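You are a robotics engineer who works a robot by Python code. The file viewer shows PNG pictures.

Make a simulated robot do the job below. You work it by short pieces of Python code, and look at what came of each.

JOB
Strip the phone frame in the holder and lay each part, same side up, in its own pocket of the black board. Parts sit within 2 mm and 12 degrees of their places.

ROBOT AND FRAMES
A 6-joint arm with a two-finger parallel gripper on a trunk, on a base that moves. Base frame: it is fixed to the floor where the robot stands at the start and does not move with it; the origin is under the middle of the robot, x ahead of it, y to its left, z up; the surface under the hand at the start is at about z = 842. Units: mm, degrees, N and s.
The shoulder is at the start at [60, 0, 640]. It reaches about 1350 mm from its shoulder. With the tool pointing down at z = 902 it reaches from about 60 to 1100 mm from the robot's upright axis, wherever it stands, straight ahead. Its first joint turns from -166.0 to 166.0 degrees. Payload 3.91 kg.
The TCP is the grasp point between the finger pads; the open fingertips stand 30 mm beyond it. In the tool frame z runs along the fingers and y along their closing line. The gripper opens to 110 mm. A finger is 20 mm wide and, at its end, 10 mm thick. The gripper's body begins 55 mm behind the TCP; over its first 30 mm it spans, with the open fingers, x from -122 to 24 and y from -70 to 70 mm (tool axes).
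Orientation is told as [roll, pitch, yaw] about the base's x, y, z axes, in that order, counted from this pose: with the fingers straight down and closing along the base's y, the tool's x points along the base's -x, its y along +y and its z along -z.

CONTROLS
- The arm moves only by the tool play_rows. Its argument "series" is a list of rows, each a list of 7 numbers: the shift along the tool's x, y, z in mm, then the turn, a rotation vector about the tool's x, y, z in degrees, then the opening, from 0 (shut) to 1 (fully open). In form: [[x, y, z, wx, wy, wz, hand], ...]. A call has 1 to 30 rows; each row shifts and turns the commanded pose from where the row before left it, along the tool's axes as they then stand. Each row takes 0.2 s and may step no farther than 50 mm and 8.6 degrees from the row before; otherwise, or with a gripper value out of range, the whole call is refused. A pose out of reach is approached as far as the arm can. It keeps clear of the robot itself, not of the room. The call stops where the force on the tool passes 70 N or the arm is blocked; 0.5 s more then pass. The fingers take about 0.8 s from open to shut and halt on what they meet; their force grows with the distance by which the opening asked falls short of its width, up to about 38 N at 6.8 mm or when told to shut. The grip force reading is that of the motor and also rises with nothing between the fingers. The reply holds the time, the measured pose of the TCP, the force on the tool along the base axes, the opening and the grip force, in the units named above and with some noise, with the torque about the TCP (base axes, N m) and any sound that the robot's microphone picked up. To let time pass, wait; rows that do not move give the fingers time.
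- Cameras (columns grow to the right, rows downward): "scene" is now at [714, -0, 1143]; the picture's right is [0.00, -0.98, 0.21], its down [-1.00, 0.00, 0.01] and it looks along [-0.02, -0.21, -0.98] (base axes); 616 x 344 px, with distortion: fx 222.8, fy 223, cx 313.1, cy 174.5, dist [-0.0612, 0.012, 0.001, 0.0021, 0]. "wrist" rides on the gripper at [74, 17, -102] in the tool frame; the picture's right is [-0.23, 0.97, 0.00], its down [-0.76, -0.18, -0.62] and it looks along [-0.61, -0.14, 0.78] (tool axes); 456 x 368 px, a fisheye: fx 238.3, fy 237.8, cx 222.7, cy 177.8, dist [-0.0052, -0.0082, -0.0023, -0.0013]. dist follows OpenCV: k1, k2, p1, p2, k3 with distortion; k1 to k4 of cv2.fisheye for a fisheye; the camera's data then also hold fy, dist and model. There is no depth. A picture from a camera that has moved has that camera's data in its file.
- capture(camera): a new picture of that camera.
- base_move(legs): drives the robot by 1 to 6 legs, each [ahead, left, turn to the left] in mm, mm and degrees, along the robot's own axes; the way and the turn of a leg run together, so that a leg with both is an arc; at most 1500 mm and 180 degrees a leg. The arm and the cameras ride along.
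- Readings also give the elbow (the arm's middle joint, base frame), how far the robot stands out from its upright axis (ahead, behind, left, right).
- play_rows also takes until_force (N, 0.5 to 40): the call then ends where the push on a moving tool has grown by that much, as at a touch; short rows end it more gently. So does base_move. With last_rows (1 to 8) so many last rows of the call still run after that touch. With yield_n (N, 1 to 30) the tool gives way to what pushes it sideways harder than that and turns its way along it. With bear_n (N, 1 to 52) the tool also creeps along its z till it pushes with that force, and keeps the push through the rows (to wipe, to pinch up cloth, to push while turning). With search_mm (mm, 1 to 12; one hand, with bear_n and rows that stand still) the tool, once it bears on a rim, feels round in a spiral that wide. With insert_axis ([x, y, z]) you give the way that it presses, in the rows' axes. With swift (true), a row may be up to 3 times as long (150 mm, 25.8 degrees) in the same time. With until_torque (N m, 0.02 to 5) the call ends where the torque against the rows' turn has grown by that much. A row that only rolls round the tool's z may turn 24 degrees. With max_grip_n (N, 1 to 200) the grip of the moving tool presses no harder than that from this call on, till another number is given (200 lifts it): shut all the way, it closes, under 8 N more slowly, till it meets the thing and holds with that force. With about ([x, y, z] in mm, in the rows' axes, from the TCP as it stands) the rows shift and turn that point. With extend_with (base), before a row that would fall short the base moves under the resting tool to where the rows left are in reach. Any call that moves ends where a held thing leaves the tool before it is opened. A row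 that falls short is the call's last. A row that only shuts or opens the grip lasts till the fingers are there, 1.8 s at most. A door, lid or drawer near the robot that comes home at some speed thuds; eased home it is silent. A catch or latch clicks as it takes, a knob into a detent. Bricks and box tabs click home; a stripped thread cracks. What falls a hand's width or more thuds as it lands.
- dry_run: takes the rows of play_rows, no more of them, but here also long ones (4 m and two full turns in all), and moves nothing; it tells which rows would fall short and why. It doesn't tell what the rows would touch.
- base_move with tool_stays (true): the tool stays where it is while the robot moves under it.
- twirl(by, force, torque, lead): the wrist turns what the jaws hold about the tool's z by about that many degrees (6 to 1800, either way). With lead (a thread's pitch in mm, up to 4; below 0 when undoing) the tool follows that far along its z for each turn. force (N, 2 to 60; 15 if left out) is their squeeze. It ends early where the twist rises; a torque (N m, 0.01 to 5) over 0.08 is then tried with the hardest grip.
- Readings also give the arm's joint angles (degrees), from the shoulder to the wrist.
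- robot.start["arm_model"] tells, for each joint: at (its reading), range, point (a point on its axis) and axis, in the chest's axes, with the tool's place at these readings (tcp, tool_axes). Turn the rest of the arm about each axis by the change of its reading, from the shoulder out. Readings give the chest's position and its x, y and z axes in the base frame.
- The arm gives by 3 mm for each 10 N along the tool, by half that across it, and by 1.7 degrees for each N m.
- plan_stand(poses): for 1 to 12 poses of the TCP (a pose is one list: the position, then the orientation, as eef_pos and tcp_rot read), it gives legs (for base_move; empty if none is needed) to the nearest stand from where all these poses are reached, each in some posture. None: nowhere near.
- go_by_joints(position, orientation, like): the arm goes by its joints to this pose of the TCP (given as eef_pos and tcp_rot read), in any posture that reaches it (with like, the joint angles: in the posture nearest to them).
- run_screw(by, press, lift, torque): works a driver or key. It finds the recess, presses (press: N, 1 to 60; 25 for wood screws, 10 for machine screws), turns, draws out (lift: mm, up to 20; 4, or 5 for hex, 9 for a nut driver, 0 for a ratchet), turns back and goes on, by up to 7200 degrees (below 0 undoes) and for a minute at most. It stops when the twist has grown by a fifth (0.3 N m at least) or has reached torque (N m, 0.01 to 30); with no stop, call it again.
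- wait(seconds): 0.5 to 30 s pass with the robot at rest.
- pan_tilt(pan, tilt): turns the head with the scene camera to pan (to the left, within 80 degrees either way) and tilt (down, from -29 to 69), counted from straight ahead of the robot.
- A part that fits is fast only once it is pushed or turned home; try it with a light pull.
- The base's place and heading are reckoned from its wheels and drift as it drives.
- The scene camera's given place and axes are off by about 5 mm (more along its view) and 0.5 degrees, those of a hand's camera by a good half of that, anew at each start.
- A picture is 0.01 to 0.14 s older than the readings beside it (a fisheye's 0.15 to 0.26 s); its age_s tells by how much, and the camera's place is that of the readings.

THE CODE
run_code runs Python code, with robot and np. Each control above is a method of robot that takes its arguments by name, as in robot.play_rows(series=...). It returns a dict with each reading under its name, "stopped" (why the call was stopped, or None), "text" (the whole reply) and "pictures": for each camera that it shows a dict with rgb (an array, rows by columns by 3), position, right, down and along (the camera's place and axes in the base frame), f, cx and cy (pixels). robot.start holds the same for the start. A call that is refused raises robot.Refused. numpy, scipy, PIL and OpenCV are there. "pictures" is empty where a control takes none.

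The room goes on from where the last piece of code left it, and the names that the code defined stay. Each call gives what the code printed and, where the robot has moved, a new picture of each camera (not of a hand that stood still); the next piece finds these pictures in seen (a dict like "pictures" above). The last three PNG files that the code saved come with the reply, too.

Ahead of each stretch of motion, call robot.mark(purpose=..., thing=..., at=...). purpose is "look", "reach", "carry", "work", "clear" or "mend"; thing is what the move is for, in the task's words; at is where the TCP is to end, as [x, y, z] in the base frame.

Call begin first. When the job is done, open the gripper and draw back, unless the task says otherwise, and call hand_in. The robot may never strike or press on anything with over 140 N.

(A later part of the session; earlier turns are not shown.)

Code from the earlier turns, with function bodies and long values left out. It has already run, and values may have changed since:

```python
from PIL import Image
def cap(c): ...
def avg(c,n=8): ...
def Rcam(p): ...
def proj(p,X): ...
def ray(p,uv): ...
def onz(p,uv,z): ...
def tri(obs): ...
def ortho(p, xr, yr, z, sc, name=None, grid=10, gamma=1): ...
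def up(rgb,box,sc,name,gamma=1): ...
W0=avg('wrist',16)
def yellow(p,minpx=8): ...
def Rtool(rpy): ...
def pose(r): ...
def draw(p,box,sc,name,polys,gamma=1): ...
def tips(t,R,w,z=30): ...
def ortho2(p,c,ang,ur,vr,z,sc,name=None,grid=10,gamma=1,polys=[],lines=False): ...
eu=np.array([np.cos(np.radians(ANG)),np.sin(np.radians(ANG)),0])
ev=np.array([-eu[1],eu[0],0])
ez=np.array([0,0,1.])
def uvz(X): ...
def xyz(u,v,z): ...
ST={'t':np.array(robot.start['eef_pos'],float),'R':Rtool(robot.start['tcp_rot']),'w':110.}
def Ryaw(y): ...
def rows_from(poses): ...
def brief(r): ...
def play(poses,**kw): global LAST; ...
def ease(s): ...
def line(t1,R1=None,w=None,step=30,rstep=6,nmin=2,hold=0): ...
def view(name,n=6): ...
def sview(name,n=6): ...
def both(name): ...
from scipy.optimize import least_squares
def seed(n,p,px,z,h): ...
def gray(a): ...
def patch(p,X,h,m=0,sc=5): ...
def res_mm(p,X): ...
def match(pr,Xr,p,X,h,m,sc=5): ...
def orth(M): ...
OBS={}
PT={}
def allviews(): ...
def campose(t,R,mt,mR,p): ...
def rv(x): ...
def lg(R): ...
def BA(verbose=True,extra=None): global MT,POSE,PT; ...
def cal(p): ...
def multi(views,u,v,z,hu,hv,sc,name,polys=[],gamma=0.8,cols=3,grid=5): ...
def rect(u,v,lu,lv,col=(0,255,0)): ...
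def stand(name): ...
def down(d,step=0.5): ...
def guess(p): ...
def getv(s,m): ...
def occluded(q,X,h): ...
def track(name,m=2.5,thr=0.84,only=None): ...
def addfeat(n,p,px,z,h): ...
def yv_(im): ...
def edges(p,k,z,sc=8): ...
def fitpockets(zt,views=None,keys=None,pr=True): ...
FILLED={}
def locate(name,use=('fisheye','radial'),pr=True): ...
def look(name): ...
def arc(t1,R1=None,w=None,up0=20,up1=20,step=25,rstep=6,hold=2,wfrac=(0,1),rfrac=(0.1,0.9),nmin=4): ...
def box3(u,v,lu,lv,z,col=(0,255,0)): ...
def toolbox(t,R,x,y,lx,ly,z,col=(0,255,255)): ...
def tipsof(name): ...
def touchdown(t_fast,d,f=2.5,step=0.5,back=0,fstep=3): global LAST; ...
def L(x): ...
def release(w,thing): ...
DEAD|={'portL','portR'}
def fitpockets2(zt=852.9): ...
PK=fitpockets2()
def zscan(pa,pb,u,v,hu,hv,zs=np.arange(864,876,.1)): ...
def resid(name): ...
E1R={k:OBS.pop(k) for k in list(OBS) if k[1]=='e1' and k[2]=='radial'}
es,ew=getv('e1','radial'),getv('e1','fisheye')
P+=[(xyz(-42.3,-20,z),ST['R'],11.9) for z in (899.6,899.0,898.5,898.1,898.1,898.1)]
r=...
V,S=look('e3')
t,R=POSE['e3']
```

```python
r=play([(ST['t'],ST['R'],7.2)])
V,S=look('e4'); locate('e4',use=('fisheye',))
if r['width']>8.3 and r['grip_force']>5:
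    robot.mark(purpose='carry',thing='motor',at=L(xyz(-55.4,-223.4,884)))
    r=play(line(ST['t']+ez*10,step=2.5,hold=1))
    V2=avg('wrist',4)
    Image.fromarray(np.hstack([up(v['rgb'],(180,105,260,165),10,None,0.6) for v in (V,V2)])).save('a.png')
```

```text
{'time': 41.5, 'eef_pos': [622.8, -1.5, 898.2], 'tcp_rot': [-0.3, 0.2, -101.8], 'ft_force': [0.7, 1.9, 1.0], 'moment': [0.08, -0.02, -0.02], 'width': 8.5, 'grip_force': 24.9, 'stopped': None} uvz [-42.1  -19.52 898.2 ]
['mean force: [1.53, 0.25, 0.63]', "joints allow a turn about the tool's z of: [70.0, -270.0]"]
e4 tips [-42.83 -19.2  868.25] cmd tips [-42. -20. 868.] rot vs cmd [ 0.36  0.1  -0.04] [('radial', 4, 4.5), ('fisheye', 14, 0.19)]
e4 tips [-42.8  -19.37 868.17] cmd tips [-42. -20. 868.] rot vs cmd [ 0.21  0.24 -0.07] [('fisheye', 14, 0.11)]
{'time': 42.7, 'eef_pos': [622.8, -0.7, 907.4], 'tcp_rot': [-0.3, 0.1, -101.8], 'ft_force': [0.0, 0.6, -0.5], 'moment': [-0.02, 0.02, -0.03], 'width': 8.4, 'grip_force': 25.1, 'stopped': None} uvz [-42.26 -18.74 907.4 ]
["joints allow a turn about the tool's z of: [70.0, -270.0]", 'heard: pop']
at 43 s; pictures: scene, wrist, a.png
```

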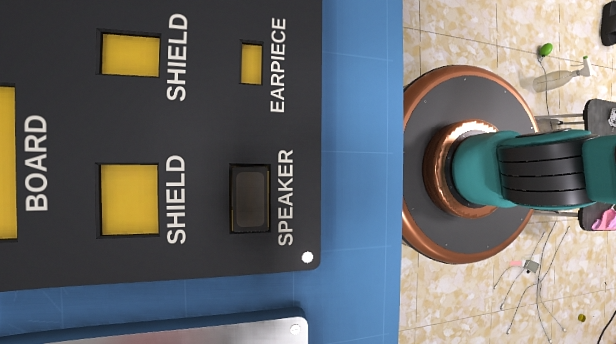

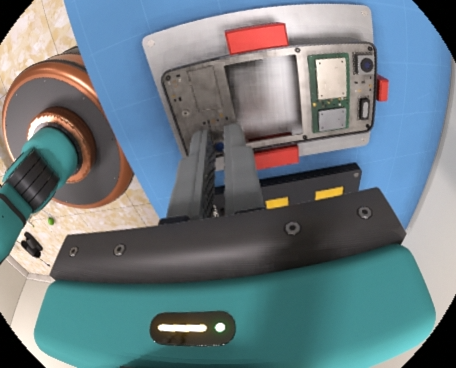

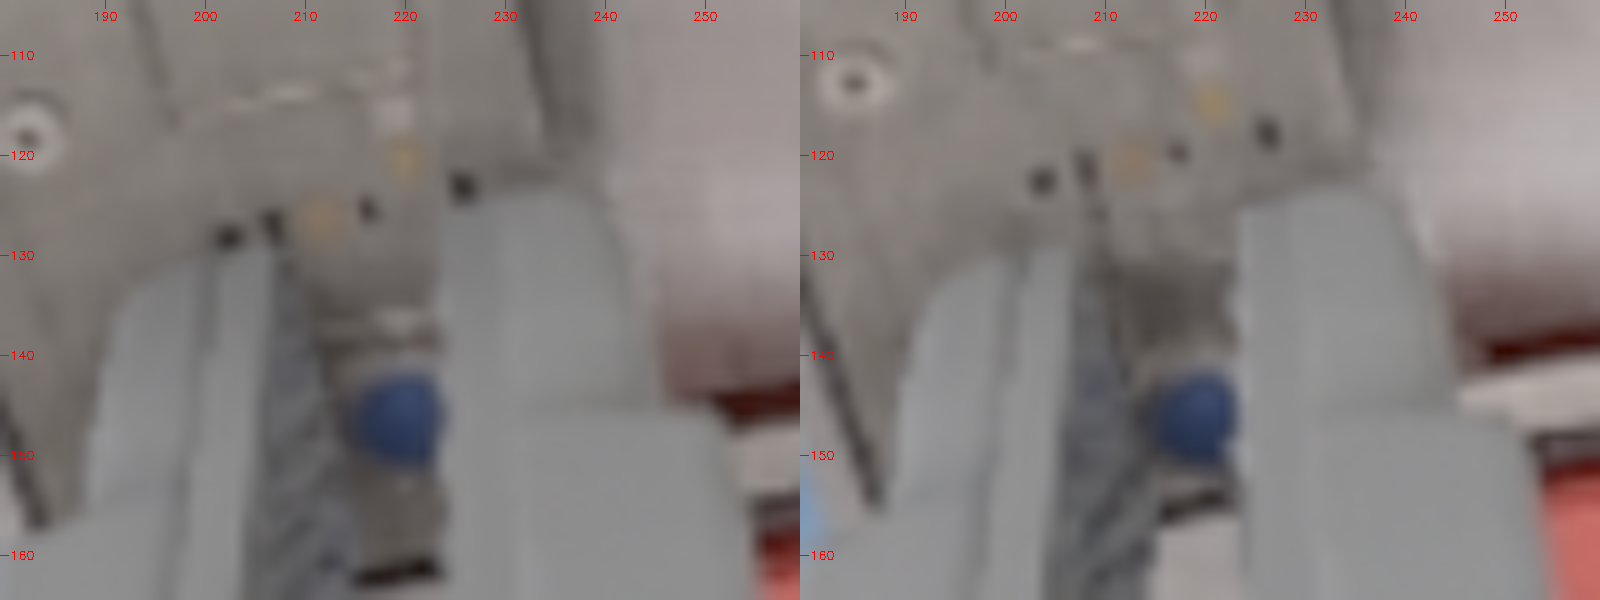

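```python
WT=campose(np.zeros(3),np.eye(3),*MT['fisheye'],W0)
def intool(px,z): 
    WT=campose(np.zeros(3),np.eye(3),*MT['fisheye'],W0); return onz(WT,px,z)
print('motor in tool',intool((219.8,146.2),28.1))
def look(name):
    V,S=both(name); POSE[name]=(V['t'],V['R']); track(name,m=3.5); locate(name,use=('fisheye',),pr=False); track(name,m=1.5); locate(name,use=('fisheye',)); FILLED[name]=list(DONE); return V,S
DONE=['spk','port','mot']; DEAD|={'motorc'}
for n in ('e1','e2','e3','e4'):
    for k in list(OBS):
        if k[1]==n and k[2]=='radial': E1R[k]=OBS.pop(k)
mx=intool((219.8,146.2),28.1)[0]
tg=xyz(-55.4+0.6,-226.6-mx[0]-0.4,890)
P=arc(tg,up0=25,up1=40,step=35,hold=3)
print(np.array([uvz(p[0]) for p in P]).round(1))
r=play(P)
V,S=look('f1')
t,R=POSE['f1']; print('motor at',uvz(t+R@np.array([mx[0],0,30])))
draw(cal(V),np.array([180,105,260,165]),15,'a.png',[box3(*PK['mot'][:4],852.9),toolbox(t,R,mx[0],0,10,10,28.1)],0.6)
```

```text
motor in tool [[-3.16825052 -0.22310994 28.1       ]]
[[ -42.2  -23.1  913. ]
 [ -43.2  -38.6  919. ]
 [ -44.7  -62.8  922.6]
 [ -46.6  -92.6  924. ]
 [ -48.6 -125.   923.2]
 [ -50.6 -157.3  920.1]
 [ -52.5 -186.6  914.7]
 [ -53.9 -209.7  906.5]
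 [ -54.7 -222.3  895.9]
 [ -54.8 -223.8  890. ]
 [ -54.8 -223.8  890. ]
 [ -54.8 -223.8  890. ]
 [ -54.8 -223.8  890. ]]
{'time': 45.4, 'eef_pos': [567.1, -198.5, 889.7], 'tcp_rot': [-0.3, 0.2, -101.8], 'ft_force': [-0.2, -0.1, 0.3], 'moment': [-0.02, -0.02, 0.0], 'width': 9.0, 'grip_force': 25.7, 'stopped': None} uvz [ -56.33 -223.75  889.7 ]
['mean force: [-0.09, 0.03, -0.21]', "joints allow a turn about the tool's z of: [90.0, -250.0]"]
f1 tips [ -56.07 -223.98  859.52] cmd tips [ -54.8  -223.83  860.  ] rot vs cmd [ 0.25  0.27 -0.03] [('fisheye', 5, 0.07)]
motor at [ -56.07295973 -227.14493257  859.50857802]
at 45 s; pictures: scene, wrist, a.png
```

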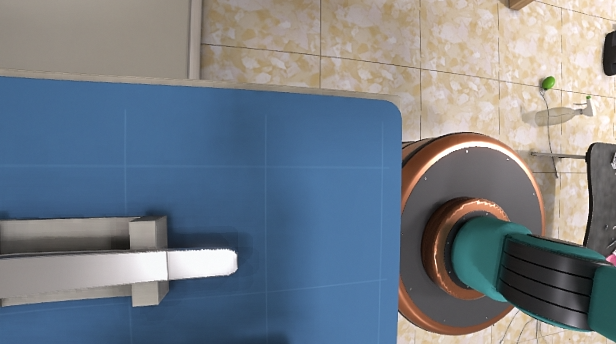

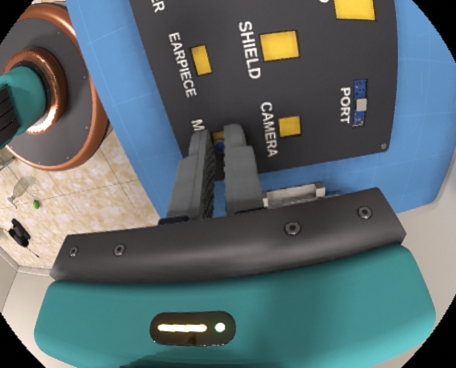

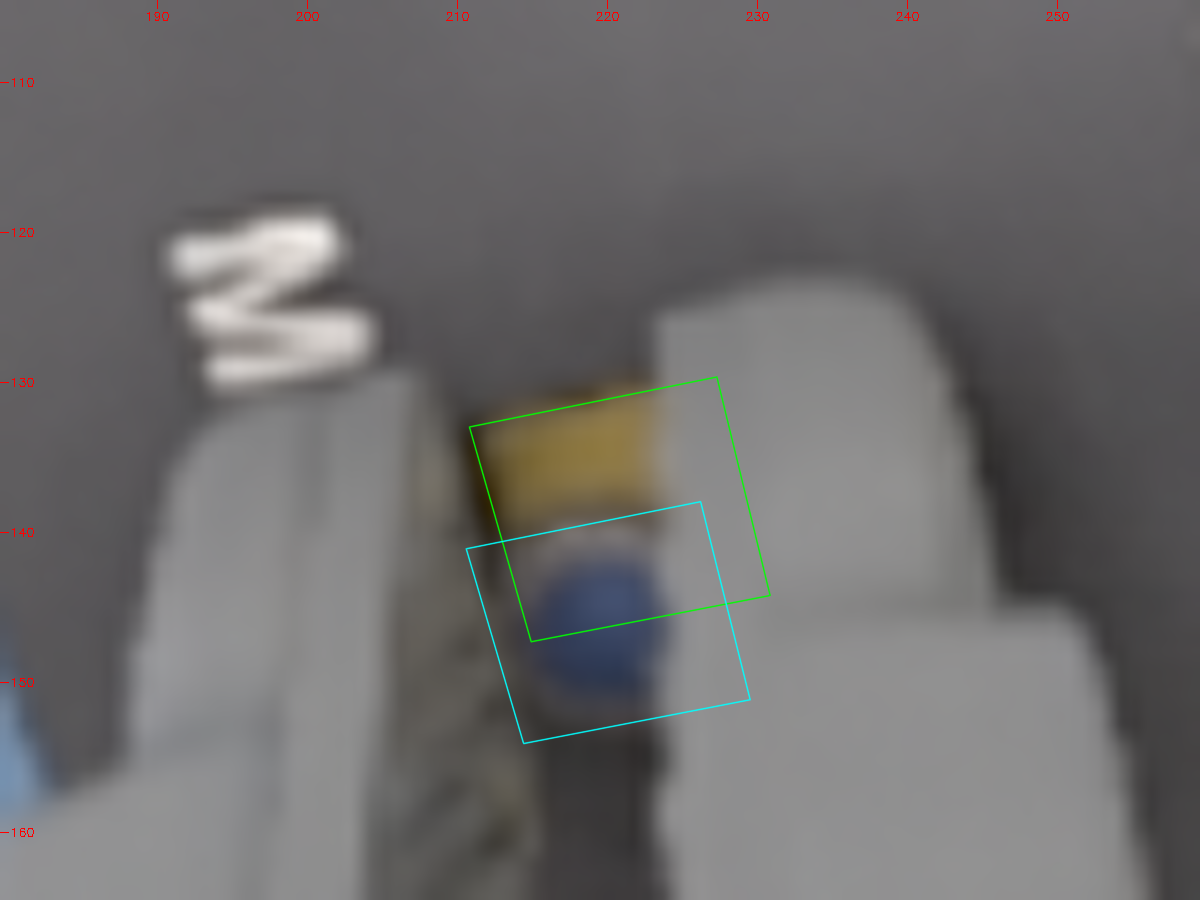

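```python
r=touchdown(ST['t']+0.6*eu-ez*3.5,4.5,f=3)
V,S=look('f2')
t,R=POSE['f2']; print('motor at',uvz(t+R@np.array([mx[0],0,30])))
draw(cal(V),np.array([180,105,260,165]),15,'a.png',[box3(*PK['mot'][:4],852.9),toolbox(t,R,mx[0],0,10,10,28.1)],0.6)
multi([getv('f1','fisheye')],42.6,-217,852.7,14,26,14,'b.png',[rect(*PK['port'])],cols=1,gamma=.6)
```

```text
{'time': 47.9, 'eef_pos': [568.7, -198.3, 884.5], 'tcp_rot': [-0.3, 0.2, -101.8], 'ft_force': [0.8, 2.6, 1.0], 'moment': [0.02, -0.01, 0.0], 'width': 9.0, 'grip_force': 26.0, 'stopped': "stopped in row 10: the force on the tool changed by as much as was asked; the commanded pose now lies on the row's line, as far along as the tool got"} uvz [ -54.81 -223.23  884.5 ]
["joints allow a turn about the tool's z of: [90.0, -250.0]", "stopped in row 10: the force on the tool changed by as much as was asked; the commanded pose now lies on the row's line, as far along as the tool got"]
rows z [888.2, 886.5, 886.0, 885.5, 885.0, 884.5, 884.0, 883.5, 883.0, 882.5, 882.0]
f2 tips [ -55.15 -223.88  854.11] cmd tips [ -54.2  -223.83  854.5 ] rot vs cmd [ 0.24  0.37 -0.05] [('fisheye', 4, 0.08)]
motor at [ -55.15564385 -227.05086665  854.0973136 ]
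at 48 s; pictures: scene, wrist, a.png, b.png
```

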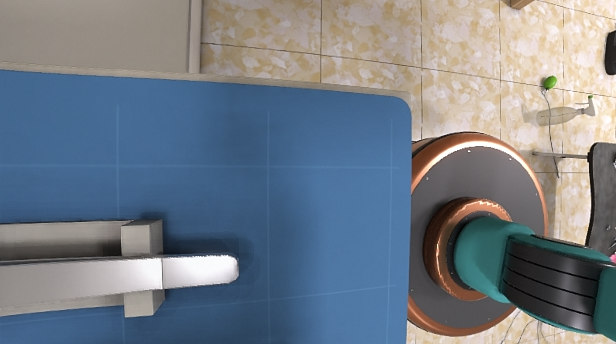

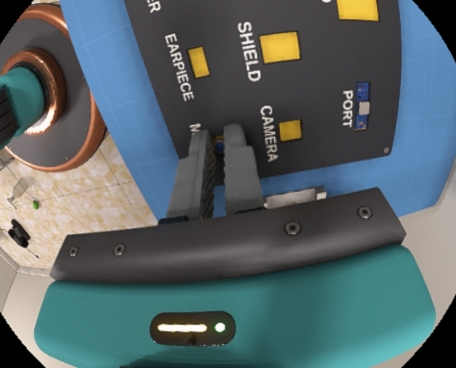

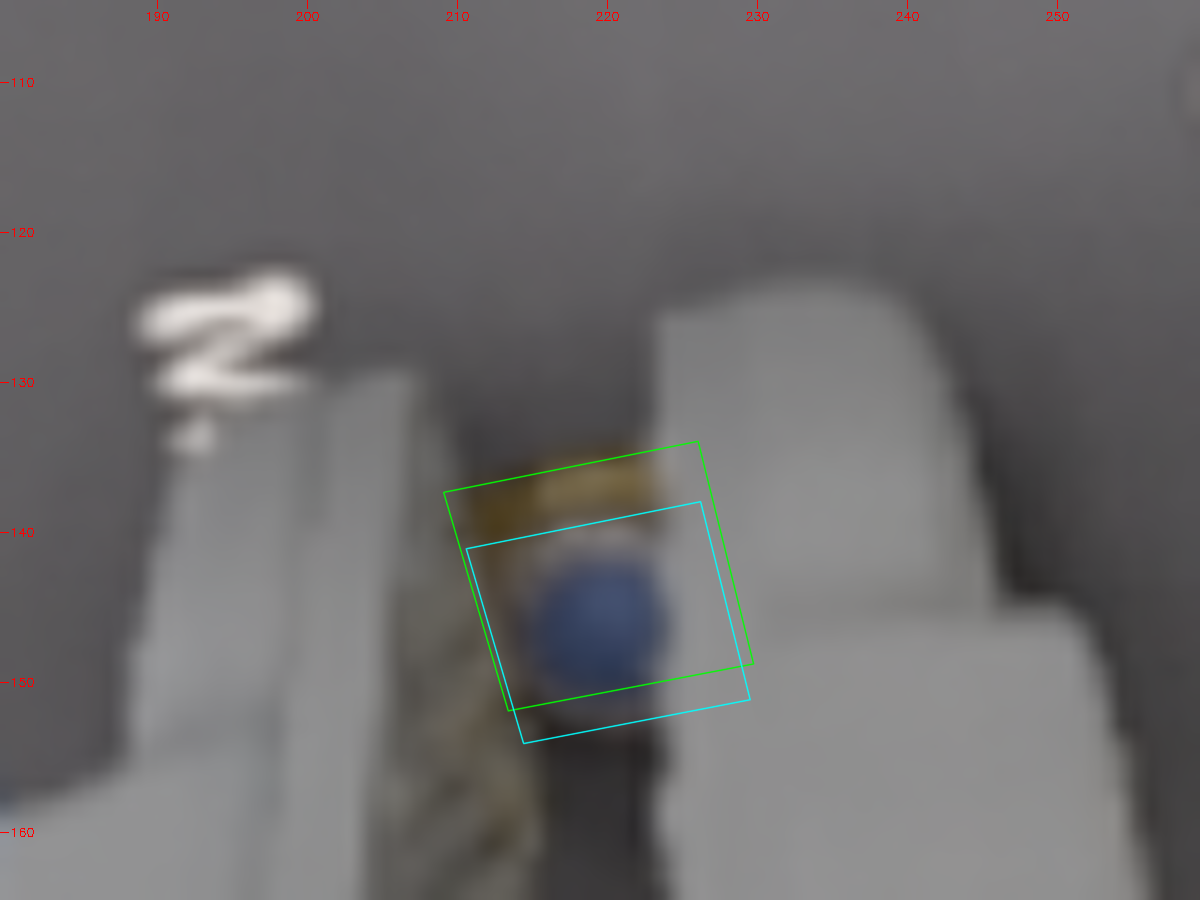

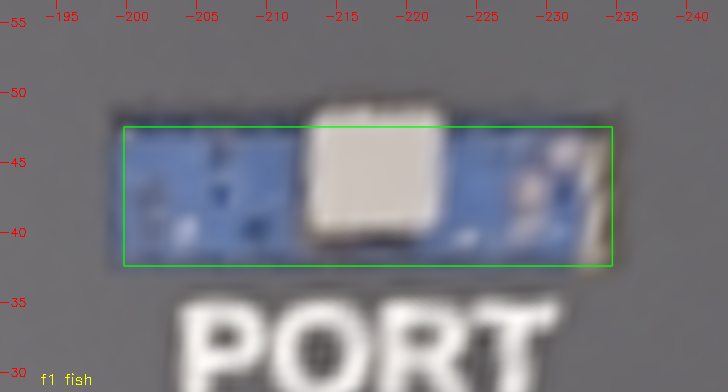

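```python
ST['t']=xyz(-54.2,-223.83,884.3)
P=[(xyz(-54.4,-223.1,884.3),ST['R'],ST['w'])]*2+[(xyz(-54.4,-223.1,z),ST['R'],ST['w']) for z in (883.9,883.5,883.1,882.7,882.7)]
r=play(P,until_force=4)
V,S=look('f3')
t,R=POSE['f3']; print('motor at',uvz(t+R@np.array([mx[0],0,30])))
draw(cal(V),np.array([180,105,260,165]),15,'a.png',[box3(*PK['mot'][:4],852.9),toolbox(t,R,mx[0],0,10,10,28.1)],0.6)
```

```text
{'time': 49.5, 'eef_pos': [568.7, -197.8, 884.3], 'tcp_rot': [-0.3, 0.0, -101.8], 'ft_force': [-1.6, -1.6, 2.6], 'moment': [-0.08, -0.02, -0.04], 'width': 9.0, 'grip_force': 25.9, 'stopped': None} uvz [ -54.91 -222.74  884.3 ]
["joints allow a turn about the tool's z of: [90.0, -250.0]"]
f3 tips [ -55.23 -223.44  854.03] cmd tips [ -54.4 -223.1  852.7] rot vs cmd [-0.    0.36 -0.11] [('fisheye', 4, 0.1)]
motor at [ -55.24053459 -226.60766162  854.03751452]
at 50 s; pictures: scene, wrist, a.png
```

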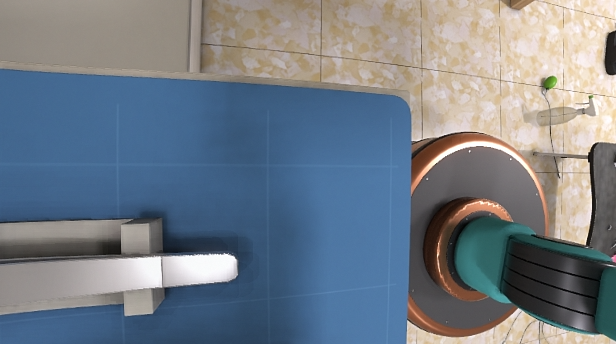

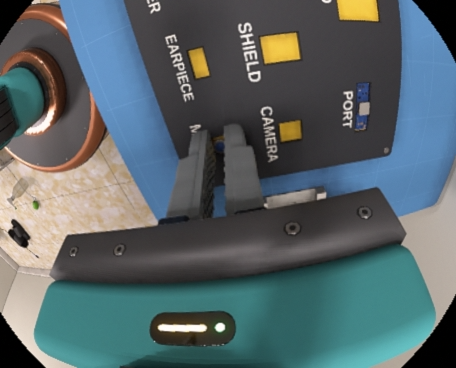

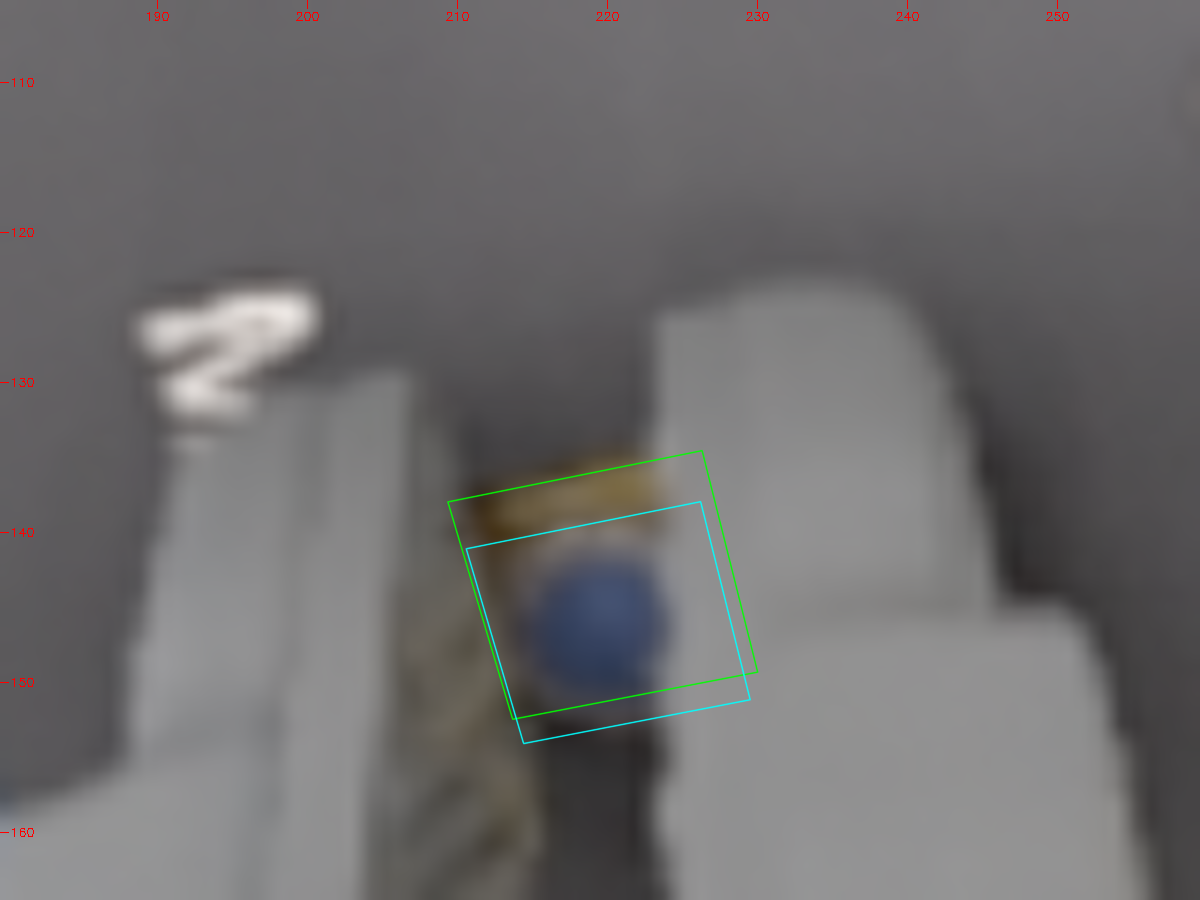

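```python
robot.mark(purpose='clear',thing='motor',at=L(xyz(-54.6,-223.3,884.1)))
r=play([(xyz(-54.6,-223.3,884.1),ST['R'],ST['w']),(xyz(-54.6,-223.3,884.1),ST['R'],13)])
robot.mark(purpose='reach',thing='small shield',at=L(xyz(33.3,-19.9,901.4)))
P=arc(xyz(33.3+0.8,-19.9-0.3,906.5),w=24,up0=60,up1=28,step=35,wfrac=(0.25,0.7),hold=3)
print(np.array([list(uvz(p[0]))+[p[2]] for p in P]).round(1))
r=play(P)
V,S=look('g1')
t,R=POSE['g1']
sh2=np.mean([uvz(PT[k]) for k in('s2a','s2b','s2c','s2d')],0); sh1=np.mean([uvz(PT[k]) for k in('s1a','s1b','s1c','s1d')],0); print(sh1,sh2)
draw(cal(V),np.array([165,95,285,185]),10,'a.png',tips(t,R,V['w']+1)+[box3(sh2[0],sh2[1],20,15,sh2[2])],0.7)
```

```text
{'time': 50.2, 'eef_pos': [567.9, -198.2, 884.7], 'tcp_rot': [-0.4, 0.0, -101.8], 'ft_force': [-0.6, 0.4, 0.4], 'moment': [0.01, 0.02, -0.01], 'width': 12.5, 'grip_force': 0.0, 'stopped': None} uvz [ -55.61 -223.29  884.7 ]
["joints allow a turn about the tool's z of: [90.0, -250.0]"]
[[ -54.3 -222.7  889.7   13. ]
 [ -51.1 -215.2  902.8   13. ]
 [ -43.1 -196.9  914.7   13.6]
 [ -31.9 -171.4  922.6   15.8]
 [ -19.2 -142.2  927.    18. ]
 [  -5.9 -111.7  928.5   20.2]
 [   7.   -82.2  927.4   22.4]
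 [  18.5  -55.9  924.    24. ]
 [  27.6  -35.1  918.7   24. ]
 [  33.1  -22.4  911.5   24. ]
 [  34.1  -20.2  906.5   24. ]
 [  34.1  -20.2  906.5   24. ]
 [  34.1  -20.2  906.5   24. ]
 [  34.1  -20.2  906.5   24. ]]
{'time': 53.1, 'eef_pos': [696.7, -17.2, 906.8], 'tcp_rot': [-0.4, 0.3, -101.9], 'ft_force': [0.1, -0.1, -0.4], 'moment': [-0.02, 0.02, -0.03], 'width': 24.0, 'grip_force': 0.1, 'stopped': None} uvz [ 33.45 -19.78 906.8 ]
['mean force: [-0.08, 0.23, -0.18]', "joints allow a turn about the tool's z of: [70.0, -270.0]"]
g1 tips [ 33.12 -19.46 876.27] cmd tips [ 34.1 -20.2 876.5] rot vs cmd [ 0.38  0.2  -0.11] [('fisheye', 8, 0.12)]
[ 33.55519091   8.42595252 872.74176913] [ 33.48164672 -20.07575787 872.8286267 ]
at 53 s; pictures: scene, wrist, a.png
```

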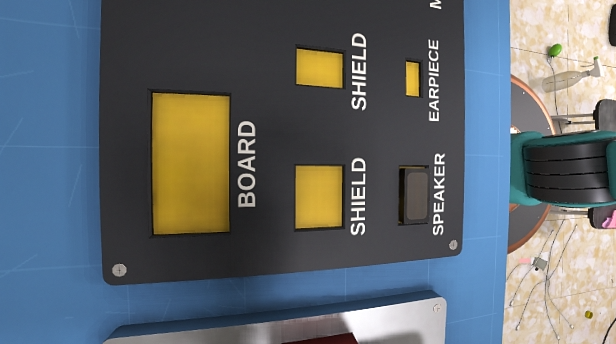

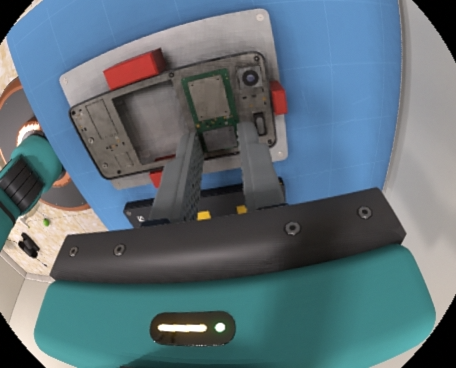

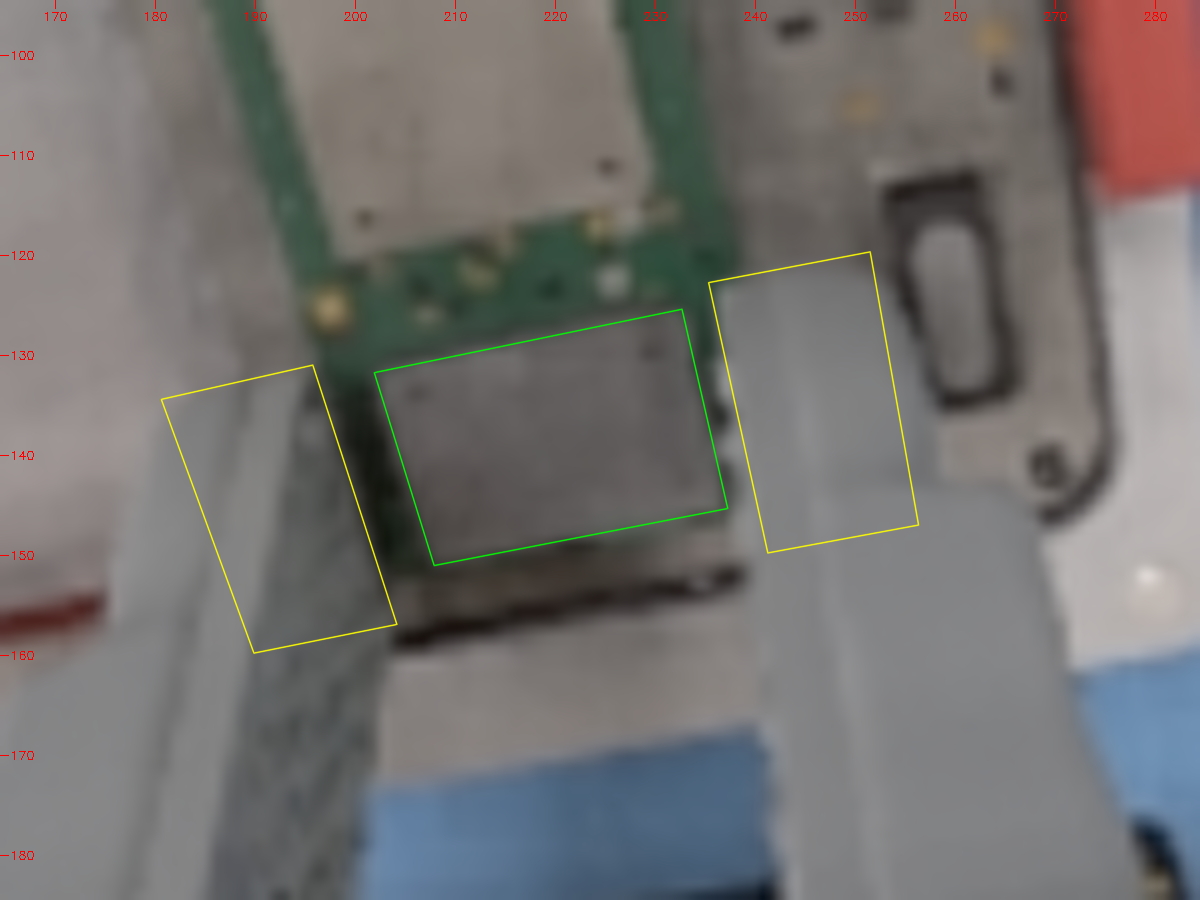

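```python
r=play(line(xyz(34.4,-20.4,901.2),step=1.6,hold=1),until_force=3)
if not r['stopped']:
    r=play([(ST['t'],ST['R'],0)],max_grip_n=13)
    V,S=look('g2')
    if 18<r['width']<21:
        robot.mark(purpose='carry',thing='small shield',at=L(xyz(-9.1,-172.6,884)))
        r=play(line(ST['t']+ez*10,step=2.2,hold=1))
        V2=avg('wrist',4)
        Image.fromarray(np.hstack([up(v['rgb'],(180,70,260,165),10,None,0.6) for v in (V,V2)])).save('a.png')
```

```text
{'time': 54.3, 'eef_pos': [695.9, -17.8, 901.6], 'tcp_rot': [-0.4, 0.3, -101.9], 'ft_force': [-0.3, -0.4, 0.3], 'moment': [-0.01, 0.0, 0.02], 'width': 24.0, 'grip_force': 0.1, 'stopped': None} uvz [ 32.79 -20.53 901.6 ]
["joints allow a turn about the tool's z of: [70.0, -270.0]"]
{'time': 55.1, 'eef_pos': [695.7, -17.8, 901.3], 'tcp_rot': [-0.2, 0.2, -101.9], 'ft_force': [-2.4, -0.4, -0.1], 'moment': [0.05, 0.08, -0.02], 'width': 19.8, 'grip_force': 12.4, 'stopped': None} uvz [ 32.6  -20.57 901.3 ]
['mean force: [-0.64, -0.27, 0.25]', "joints allow a turn about the tool's z of: [70.0, -270.0]"]
g2 tips [ 33.42 -20.41 871.07] cmd tips [ 34.4 -20.4 871.2] rot vs cmd [ 0.33  0.1  -0.16] [('fisheye', 9, 0.14)]
{'time': 56.7, 'eef_pos': [696.6, -18.8, 911.7], 'tcp_rot': [0.0, 0.3, -101.8], 'ft_force': [-0.2, 0.0, -0.4], 'moment': [-0.04, -0.01, 0.0], 'width': 19.8, 'grip_force': 11.9, 'stopped': None} uvz [ 33.68 -21.36 911.7 ]
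["joints allow a turn about the tool's z of: [70.0, -270.0]", 'heard: pop']
at 57 s; pictures: scene, wrist, a.png
```

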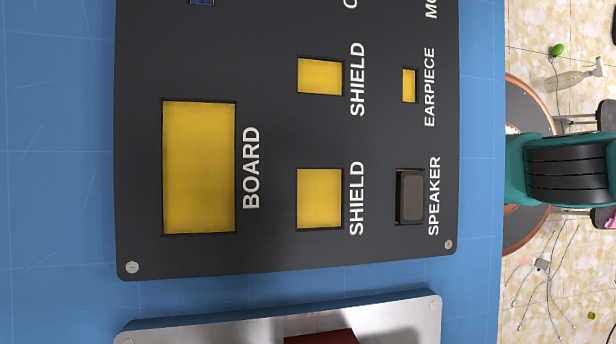

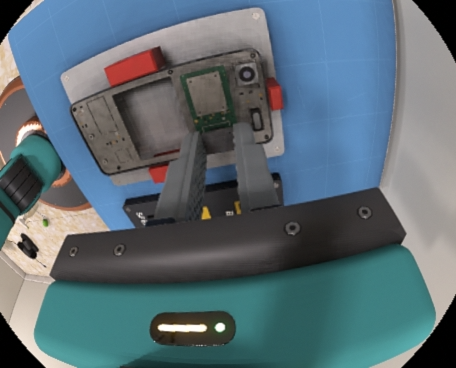

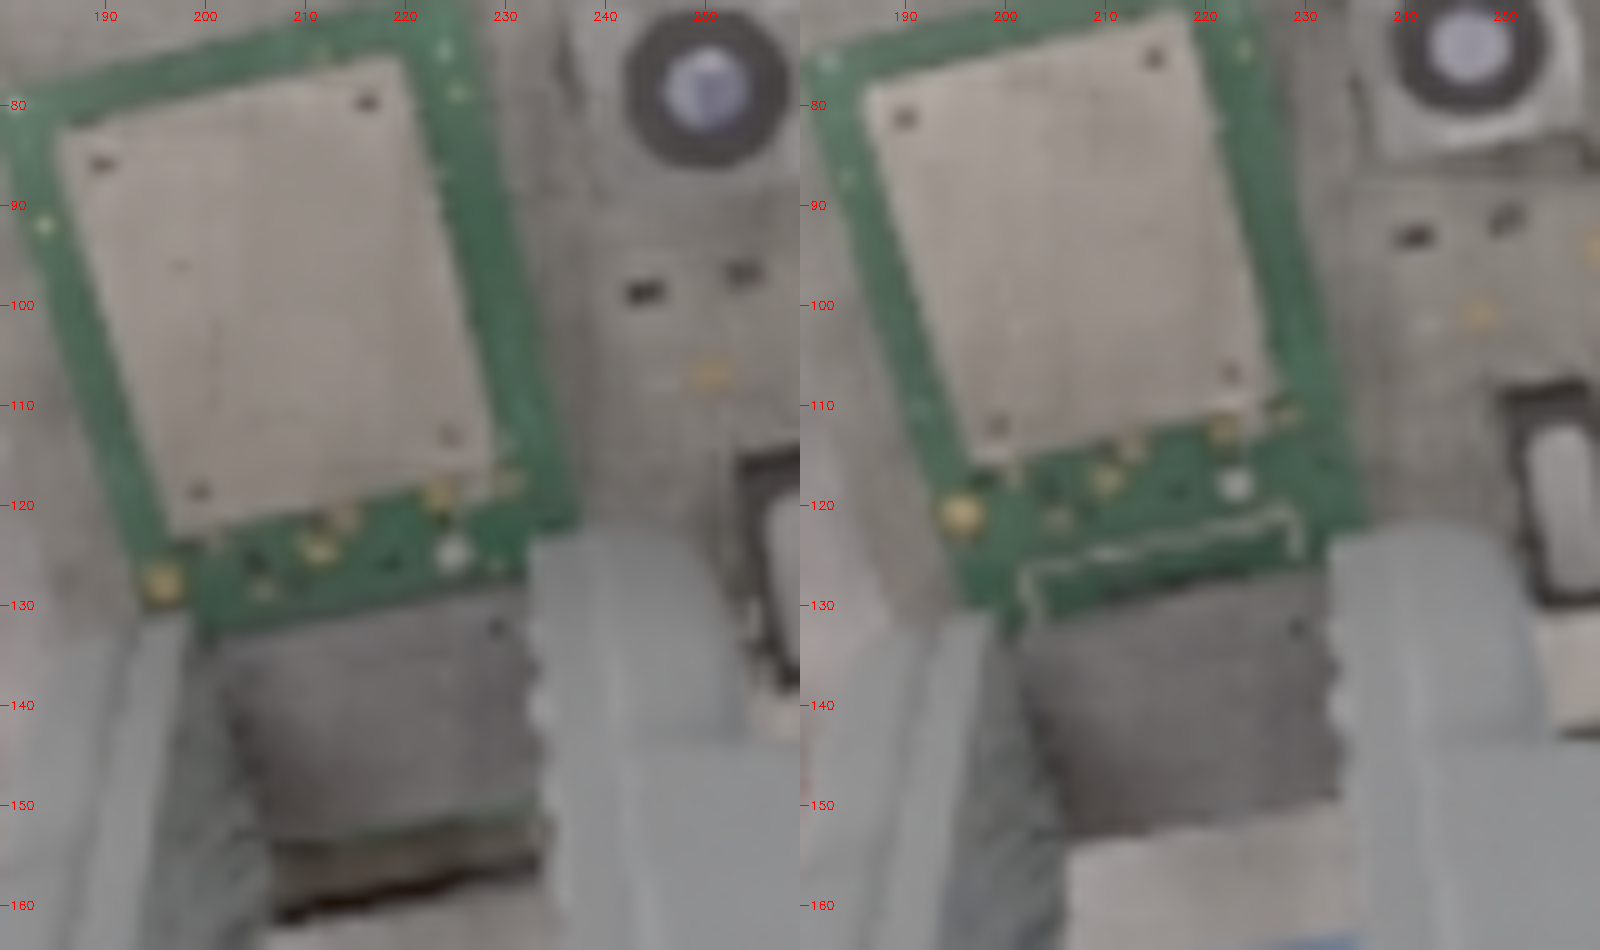

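```python
DEAD|={'s2a','s2b','s2c','s2d'}
OWN={}
def pnp(q,pr=True,feats=None):
    name=q['name']; fs=[f for f in PT if ((f,name,q['model']) in OBS or (f,name,q['model']) in E1R)]
    if len(fs)<4: return None
    px=np.array([OBS.get((f,name,q['model']),E1R.get((f,name,q['model']))) for f in fs]); X=np.array([PT[f] for f in fs]); t0,Rb=POSE[name]
    def fun(x): return np.r_[x[:3]/4,x[3:]/.4,((proj(campose(t0+x[:3],rv(x[3:])@Rb,*MT[q['model']],q),X)-px)/.2).ravel()]
    sol=least_squares(fun,np.zeros(6),loss='soft_l1',f_scale=2); x=sol.x
    OWN[(name,q['model'])]=(t0+x[:3],rv(x[3:])@Rb)
    if pr: print(name,len(fs),'shift uvz',np.array([x[:3]@eu,x[:3]@ev,x[2]]).round(2),x[3:].round(2),'rms',(np.std(sol.fun[6:])*.2).round(2))
def cal(p): return campose(*OWN.get((p['name'],p['model']),POSE[p['name']]),*MT[p['model']],p)
for n in ('e1','e2','e3','e4','g1','g2'):
    q=getv(n,'radial'); pnp(q)
    if (n,'radial') in OWN: track(n,m=1.5); pnp(q)
    for k in list(OBS):
        if k[1]==n and k[2]=='radial': E1R[k]=OBS.pop(k)
for n in ('f1','f2','f3'): FILLED[n]=['spk','port','mot']
for n in ('g1','g2'): FILLED[n]=['spk','port','mot']
for n in ('e4',): FILLED[n]=['spk','port']
PK=fitpockets2(853.1)
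multi([getv('g2','radial')],0,-150,852.5,68,62,9,'a.png',[rect(*PK[k]) for k in PK],cols=1,gamma=.6,grid=10)
```

```text
e1 5 shift uvz [0.93 2.26 0.26] [-0.17 -0.2   0.14] rms 0.12
e1 8 shift uvz [0.86 2.2  0.42] [-0.11 -0.25  0.16] rms 0.1
e2 5 shift uvz [ 0.99  2.2  -0.14] [-0.11 -0.25  0.16] rms 0.13
e2 5 shift uvz [ 1.    2.21 -0.16] [-0.11 -0.25  0.15] rms 0.13
e3 4 shift uvz [ 0.87  2.3  -0.02] [-0.23 -0.43  0.06] rms 0.09
e3 5 shift uvz [ 0.95  2.28 -0.  ] [-0.14 -0.28  0.1 ] rms 0.14
e4 4 shift uvz [ 0.89  2.29 -0.12] [-0.24 -0.44  0.08] rms 0.09
e4 5 shift uvz [ 0.97  2.28 -0.13] [-0.17 -0.28  0.12] rms 0.13
g1 9 shift uvz [ 0.97  2.28 -0.02] [-0.11 -0.1   0.03] rms 0.1
g1 9 shift uvz [ 0.97  2.28 -0.02] [-0.11 -0.1   0.03] rms 0.1
g2 9 shift uvz [ 0.92  2.41 -0.07] [-0.15 -0.17  0.09] rms 0.1
g2 9 shift uvz [ 0.92  2.41 -0.07] [-0.15 -0.17  0.09] rms 0.1
depth, bevel [2.19 0.9  0.83 0.08 0.24] rms px 0.15
board [  43.17 -131.16   28.74   54.74] 17
port [  42.88 -217.37    9.88   34.88] 8
sh1 [  -8.83 -116.94   20.66   26.77] 20
sh2 [  -8.93 -172.98   20.72   15.82] 21
cam [  -9.14 -227.1    13.81   13.87] 13
spk [ -54.79 -116.66   14.67   26.82] 4
ear [ -54.92 -172.82    7.9    16.76] 10
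mot [ -55.11 -226.75   10.79   11.04] 2
at 57 s; pictures: a.png
```

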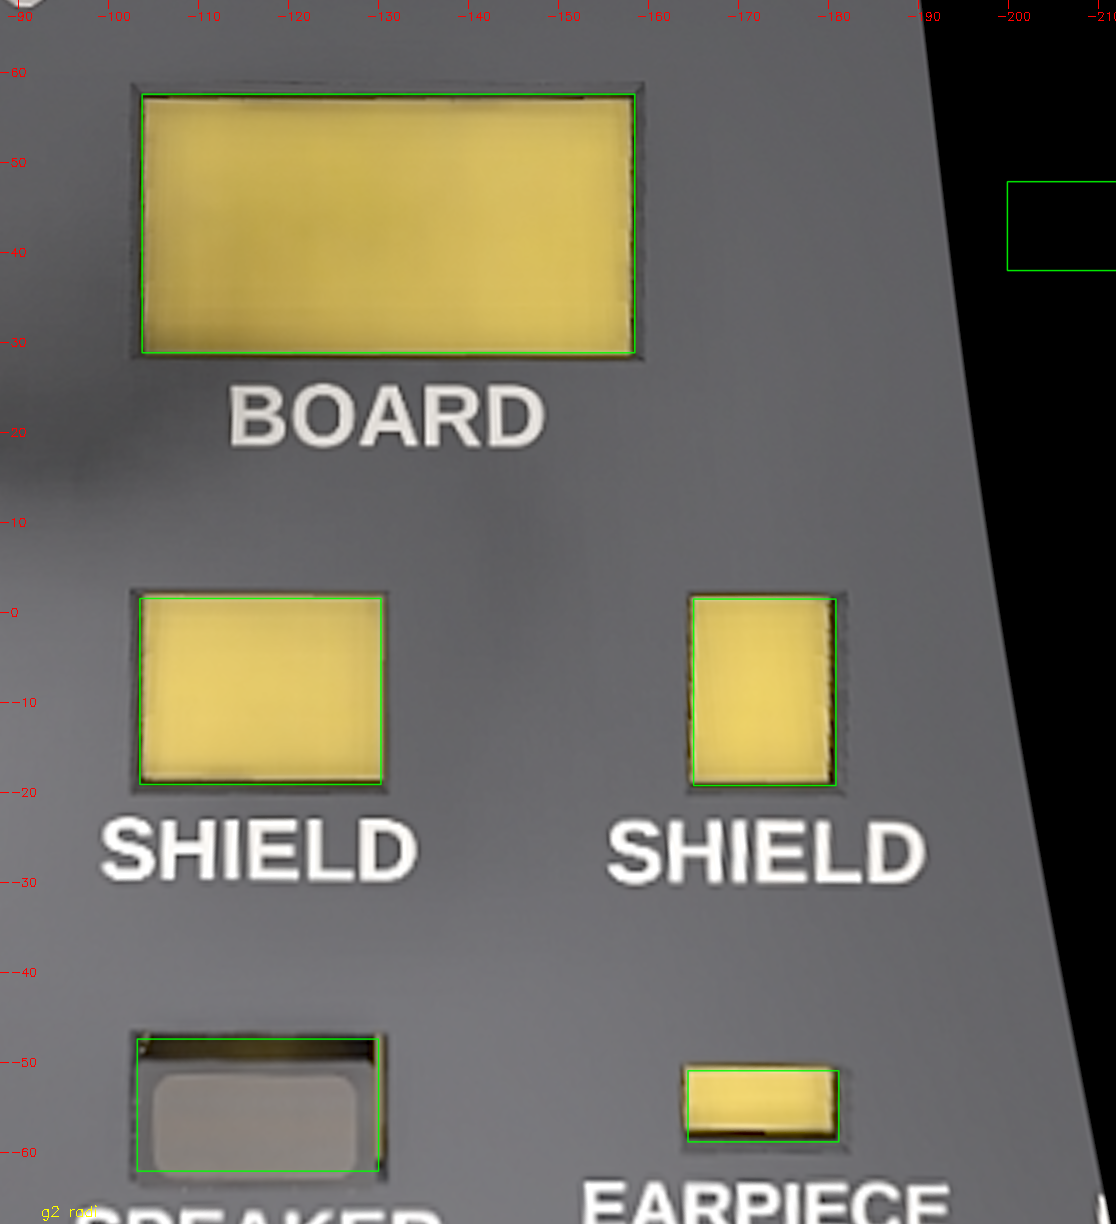

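```python
def look(name):
    V,S=both(name); POSE[name]=(V['t'],V['R']); OWN[(name,'radial')]=(V['t']+.95*eu+2.3*ev,V['R'])
    track(name,m=3.5); locate(name,use=('fisheye',),pr=False); pnp(S,False); track(name,m=1.5); locate(name,use=('fisheye',)); FILLED[name]=list(DONE)
    pnp(S)
    for k in list(OBS):
        if k[1]==name and k[2]=='radial': E1R[k]=OBS.pop(k)
    return V,S
DONE.append('sh2')
P=arc(xyz(-8.93+1.0,-173.3,888.5),up0=22,up1=35,step=35,hold=3)
print(np.array([uvz(p[0]) for p in P]).round(1))
r=play(P)
V,S=look('h1')
t,R=POSE['h1']; print('part at',uvz(t+R@np.array([.3,0,30])),PK['sh2'])
draw(cal(V),np.array([180,105,260,165]),15,'a.png',[box3(*PK['sh2'][:4],852.4),toolbox(t,R,.3,0,15,20,28.3),toolbox(t,R,.3,0,15,20,31.1,(255,0,255))],0.6)
```

```text
[[  33.2  -24.6  916.8]
 [  28.2  -42.9  921.7]
 [  20.8  -69.6  922.9]
 [  12.3 -100.3  920.8]
 [   3.9 -130.6  915.6]
 [  -3.2 -156.1  907.1]
 [  -7.3 -171.1  895.5]
 [  -7.9 -173.3  888.5]
 [  -7.9 -173.3  888.5]
 [  -7.9 -173.3  888.5]
 [  -7.9 -173.3  888.5]]
{'time': 59.0, 'eef_pos': [623.9, -157.9, 887.3], 'tcp_rot': [0.0, 0.1, -101.9], 'ft_force': [0.6, -0.7, 0.2], 'moment': [-0.02, 0.03, 0.04], 'width': 19.8, 'grip_force': 11.9, 'stopped': None} uvz [  -9.04 -172.39  887.3 ]
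['mean force: [-0.14, 0.28, -0.45]', "joints allow a turn about the tool's z of: [80.0, -250.0]"]
h1 tips [  -9.03 -173.75  857.84] cmd tips [  -7.93 -173.3   858.5 ] rot vs cmd [ 0.04  0.03 -0.07] [('fisheye', 7, 0.04)]
part at [  -9.03245098 -173.4500403   857.83985391] (np.float64(-8.925718580978014), np.float64(-172.9753395779867), np.float64(20.724604890253495), np.float64(15.815790692230593))
at 59 s; pictures: scene, wrist, a.png
```

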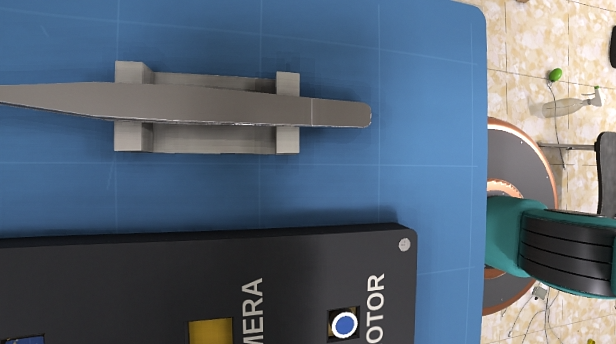

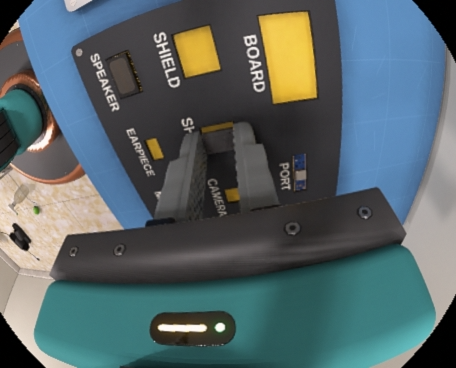

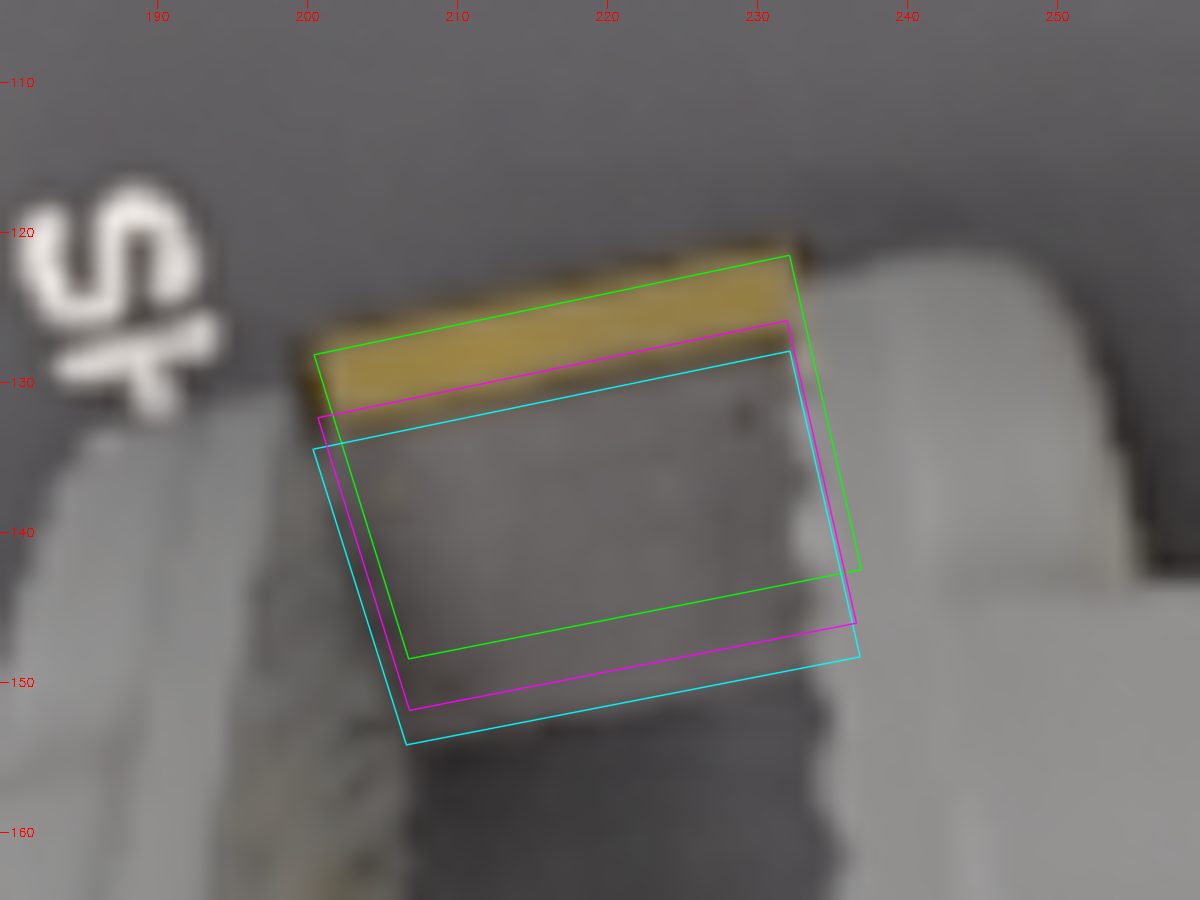

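```python
r=touchdown(ST['t']+0.1*eu+0.6*ev-ez*2.7,4.0,f=2.5)
V,S=look('h2')
t,R=POSE['h2']; print('part at',uvz(t+R@np.array([.1,0,30])),np.round(PK['sh2'],2))
draw(cal(V),np.array([180,105,260,165]),15,'a.png',[box3(*PK['sh2'][:4],852.4),toolbox(t,R,.1,0,15,20,28.3)],0.6)
up(getv('h1','radial')['rgb'],(315,295,385,344),14,'b.png',0.7)
```

```text
{'time': 61.2, 'eef_pos': [623.2, -157.9, 883.7], 'tcp_rot': [-0.1, 0.1, -101.8], 'ft_force': [0.4, 0.3, 1.0], 'moment': [-0.01, -0.04, 0.04], 'width': 19.8, 'grip_force': 11.5, 'stopped': "stopped in row 8: the force on the tool changed by as much as was asked; the commanded pose now lies on the row's line, as far along as the tool got"} uvz [  -9.72 -172.53  883.7 ]
["joints allow a turn about the tool's z of: [80.0, -250.0]", "stopped in row 8: the force on the tool changed by as much as was asked; the commanded pose now lies on the row's line, as far along as the tool got"]
rows z [885.8, 885.3, 884.8, 884.3, 883.8, 883.3, 882.8, 882.3, 881.8]
h2 tips [  -8.92 -173.26  853.71] cmd tips [  -7.83 -172.7   853.7 ] rot vs cmd [ 0.06 -0.01 -0.06] [('fisheye', 7, 0.04)]
part at [  -8.9221776  -173.16145829  853.71191781] [  -8.93 -172.98   20.72   15.82]
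at 61 s; pictures: scene, wrist, a.png, b.png
```

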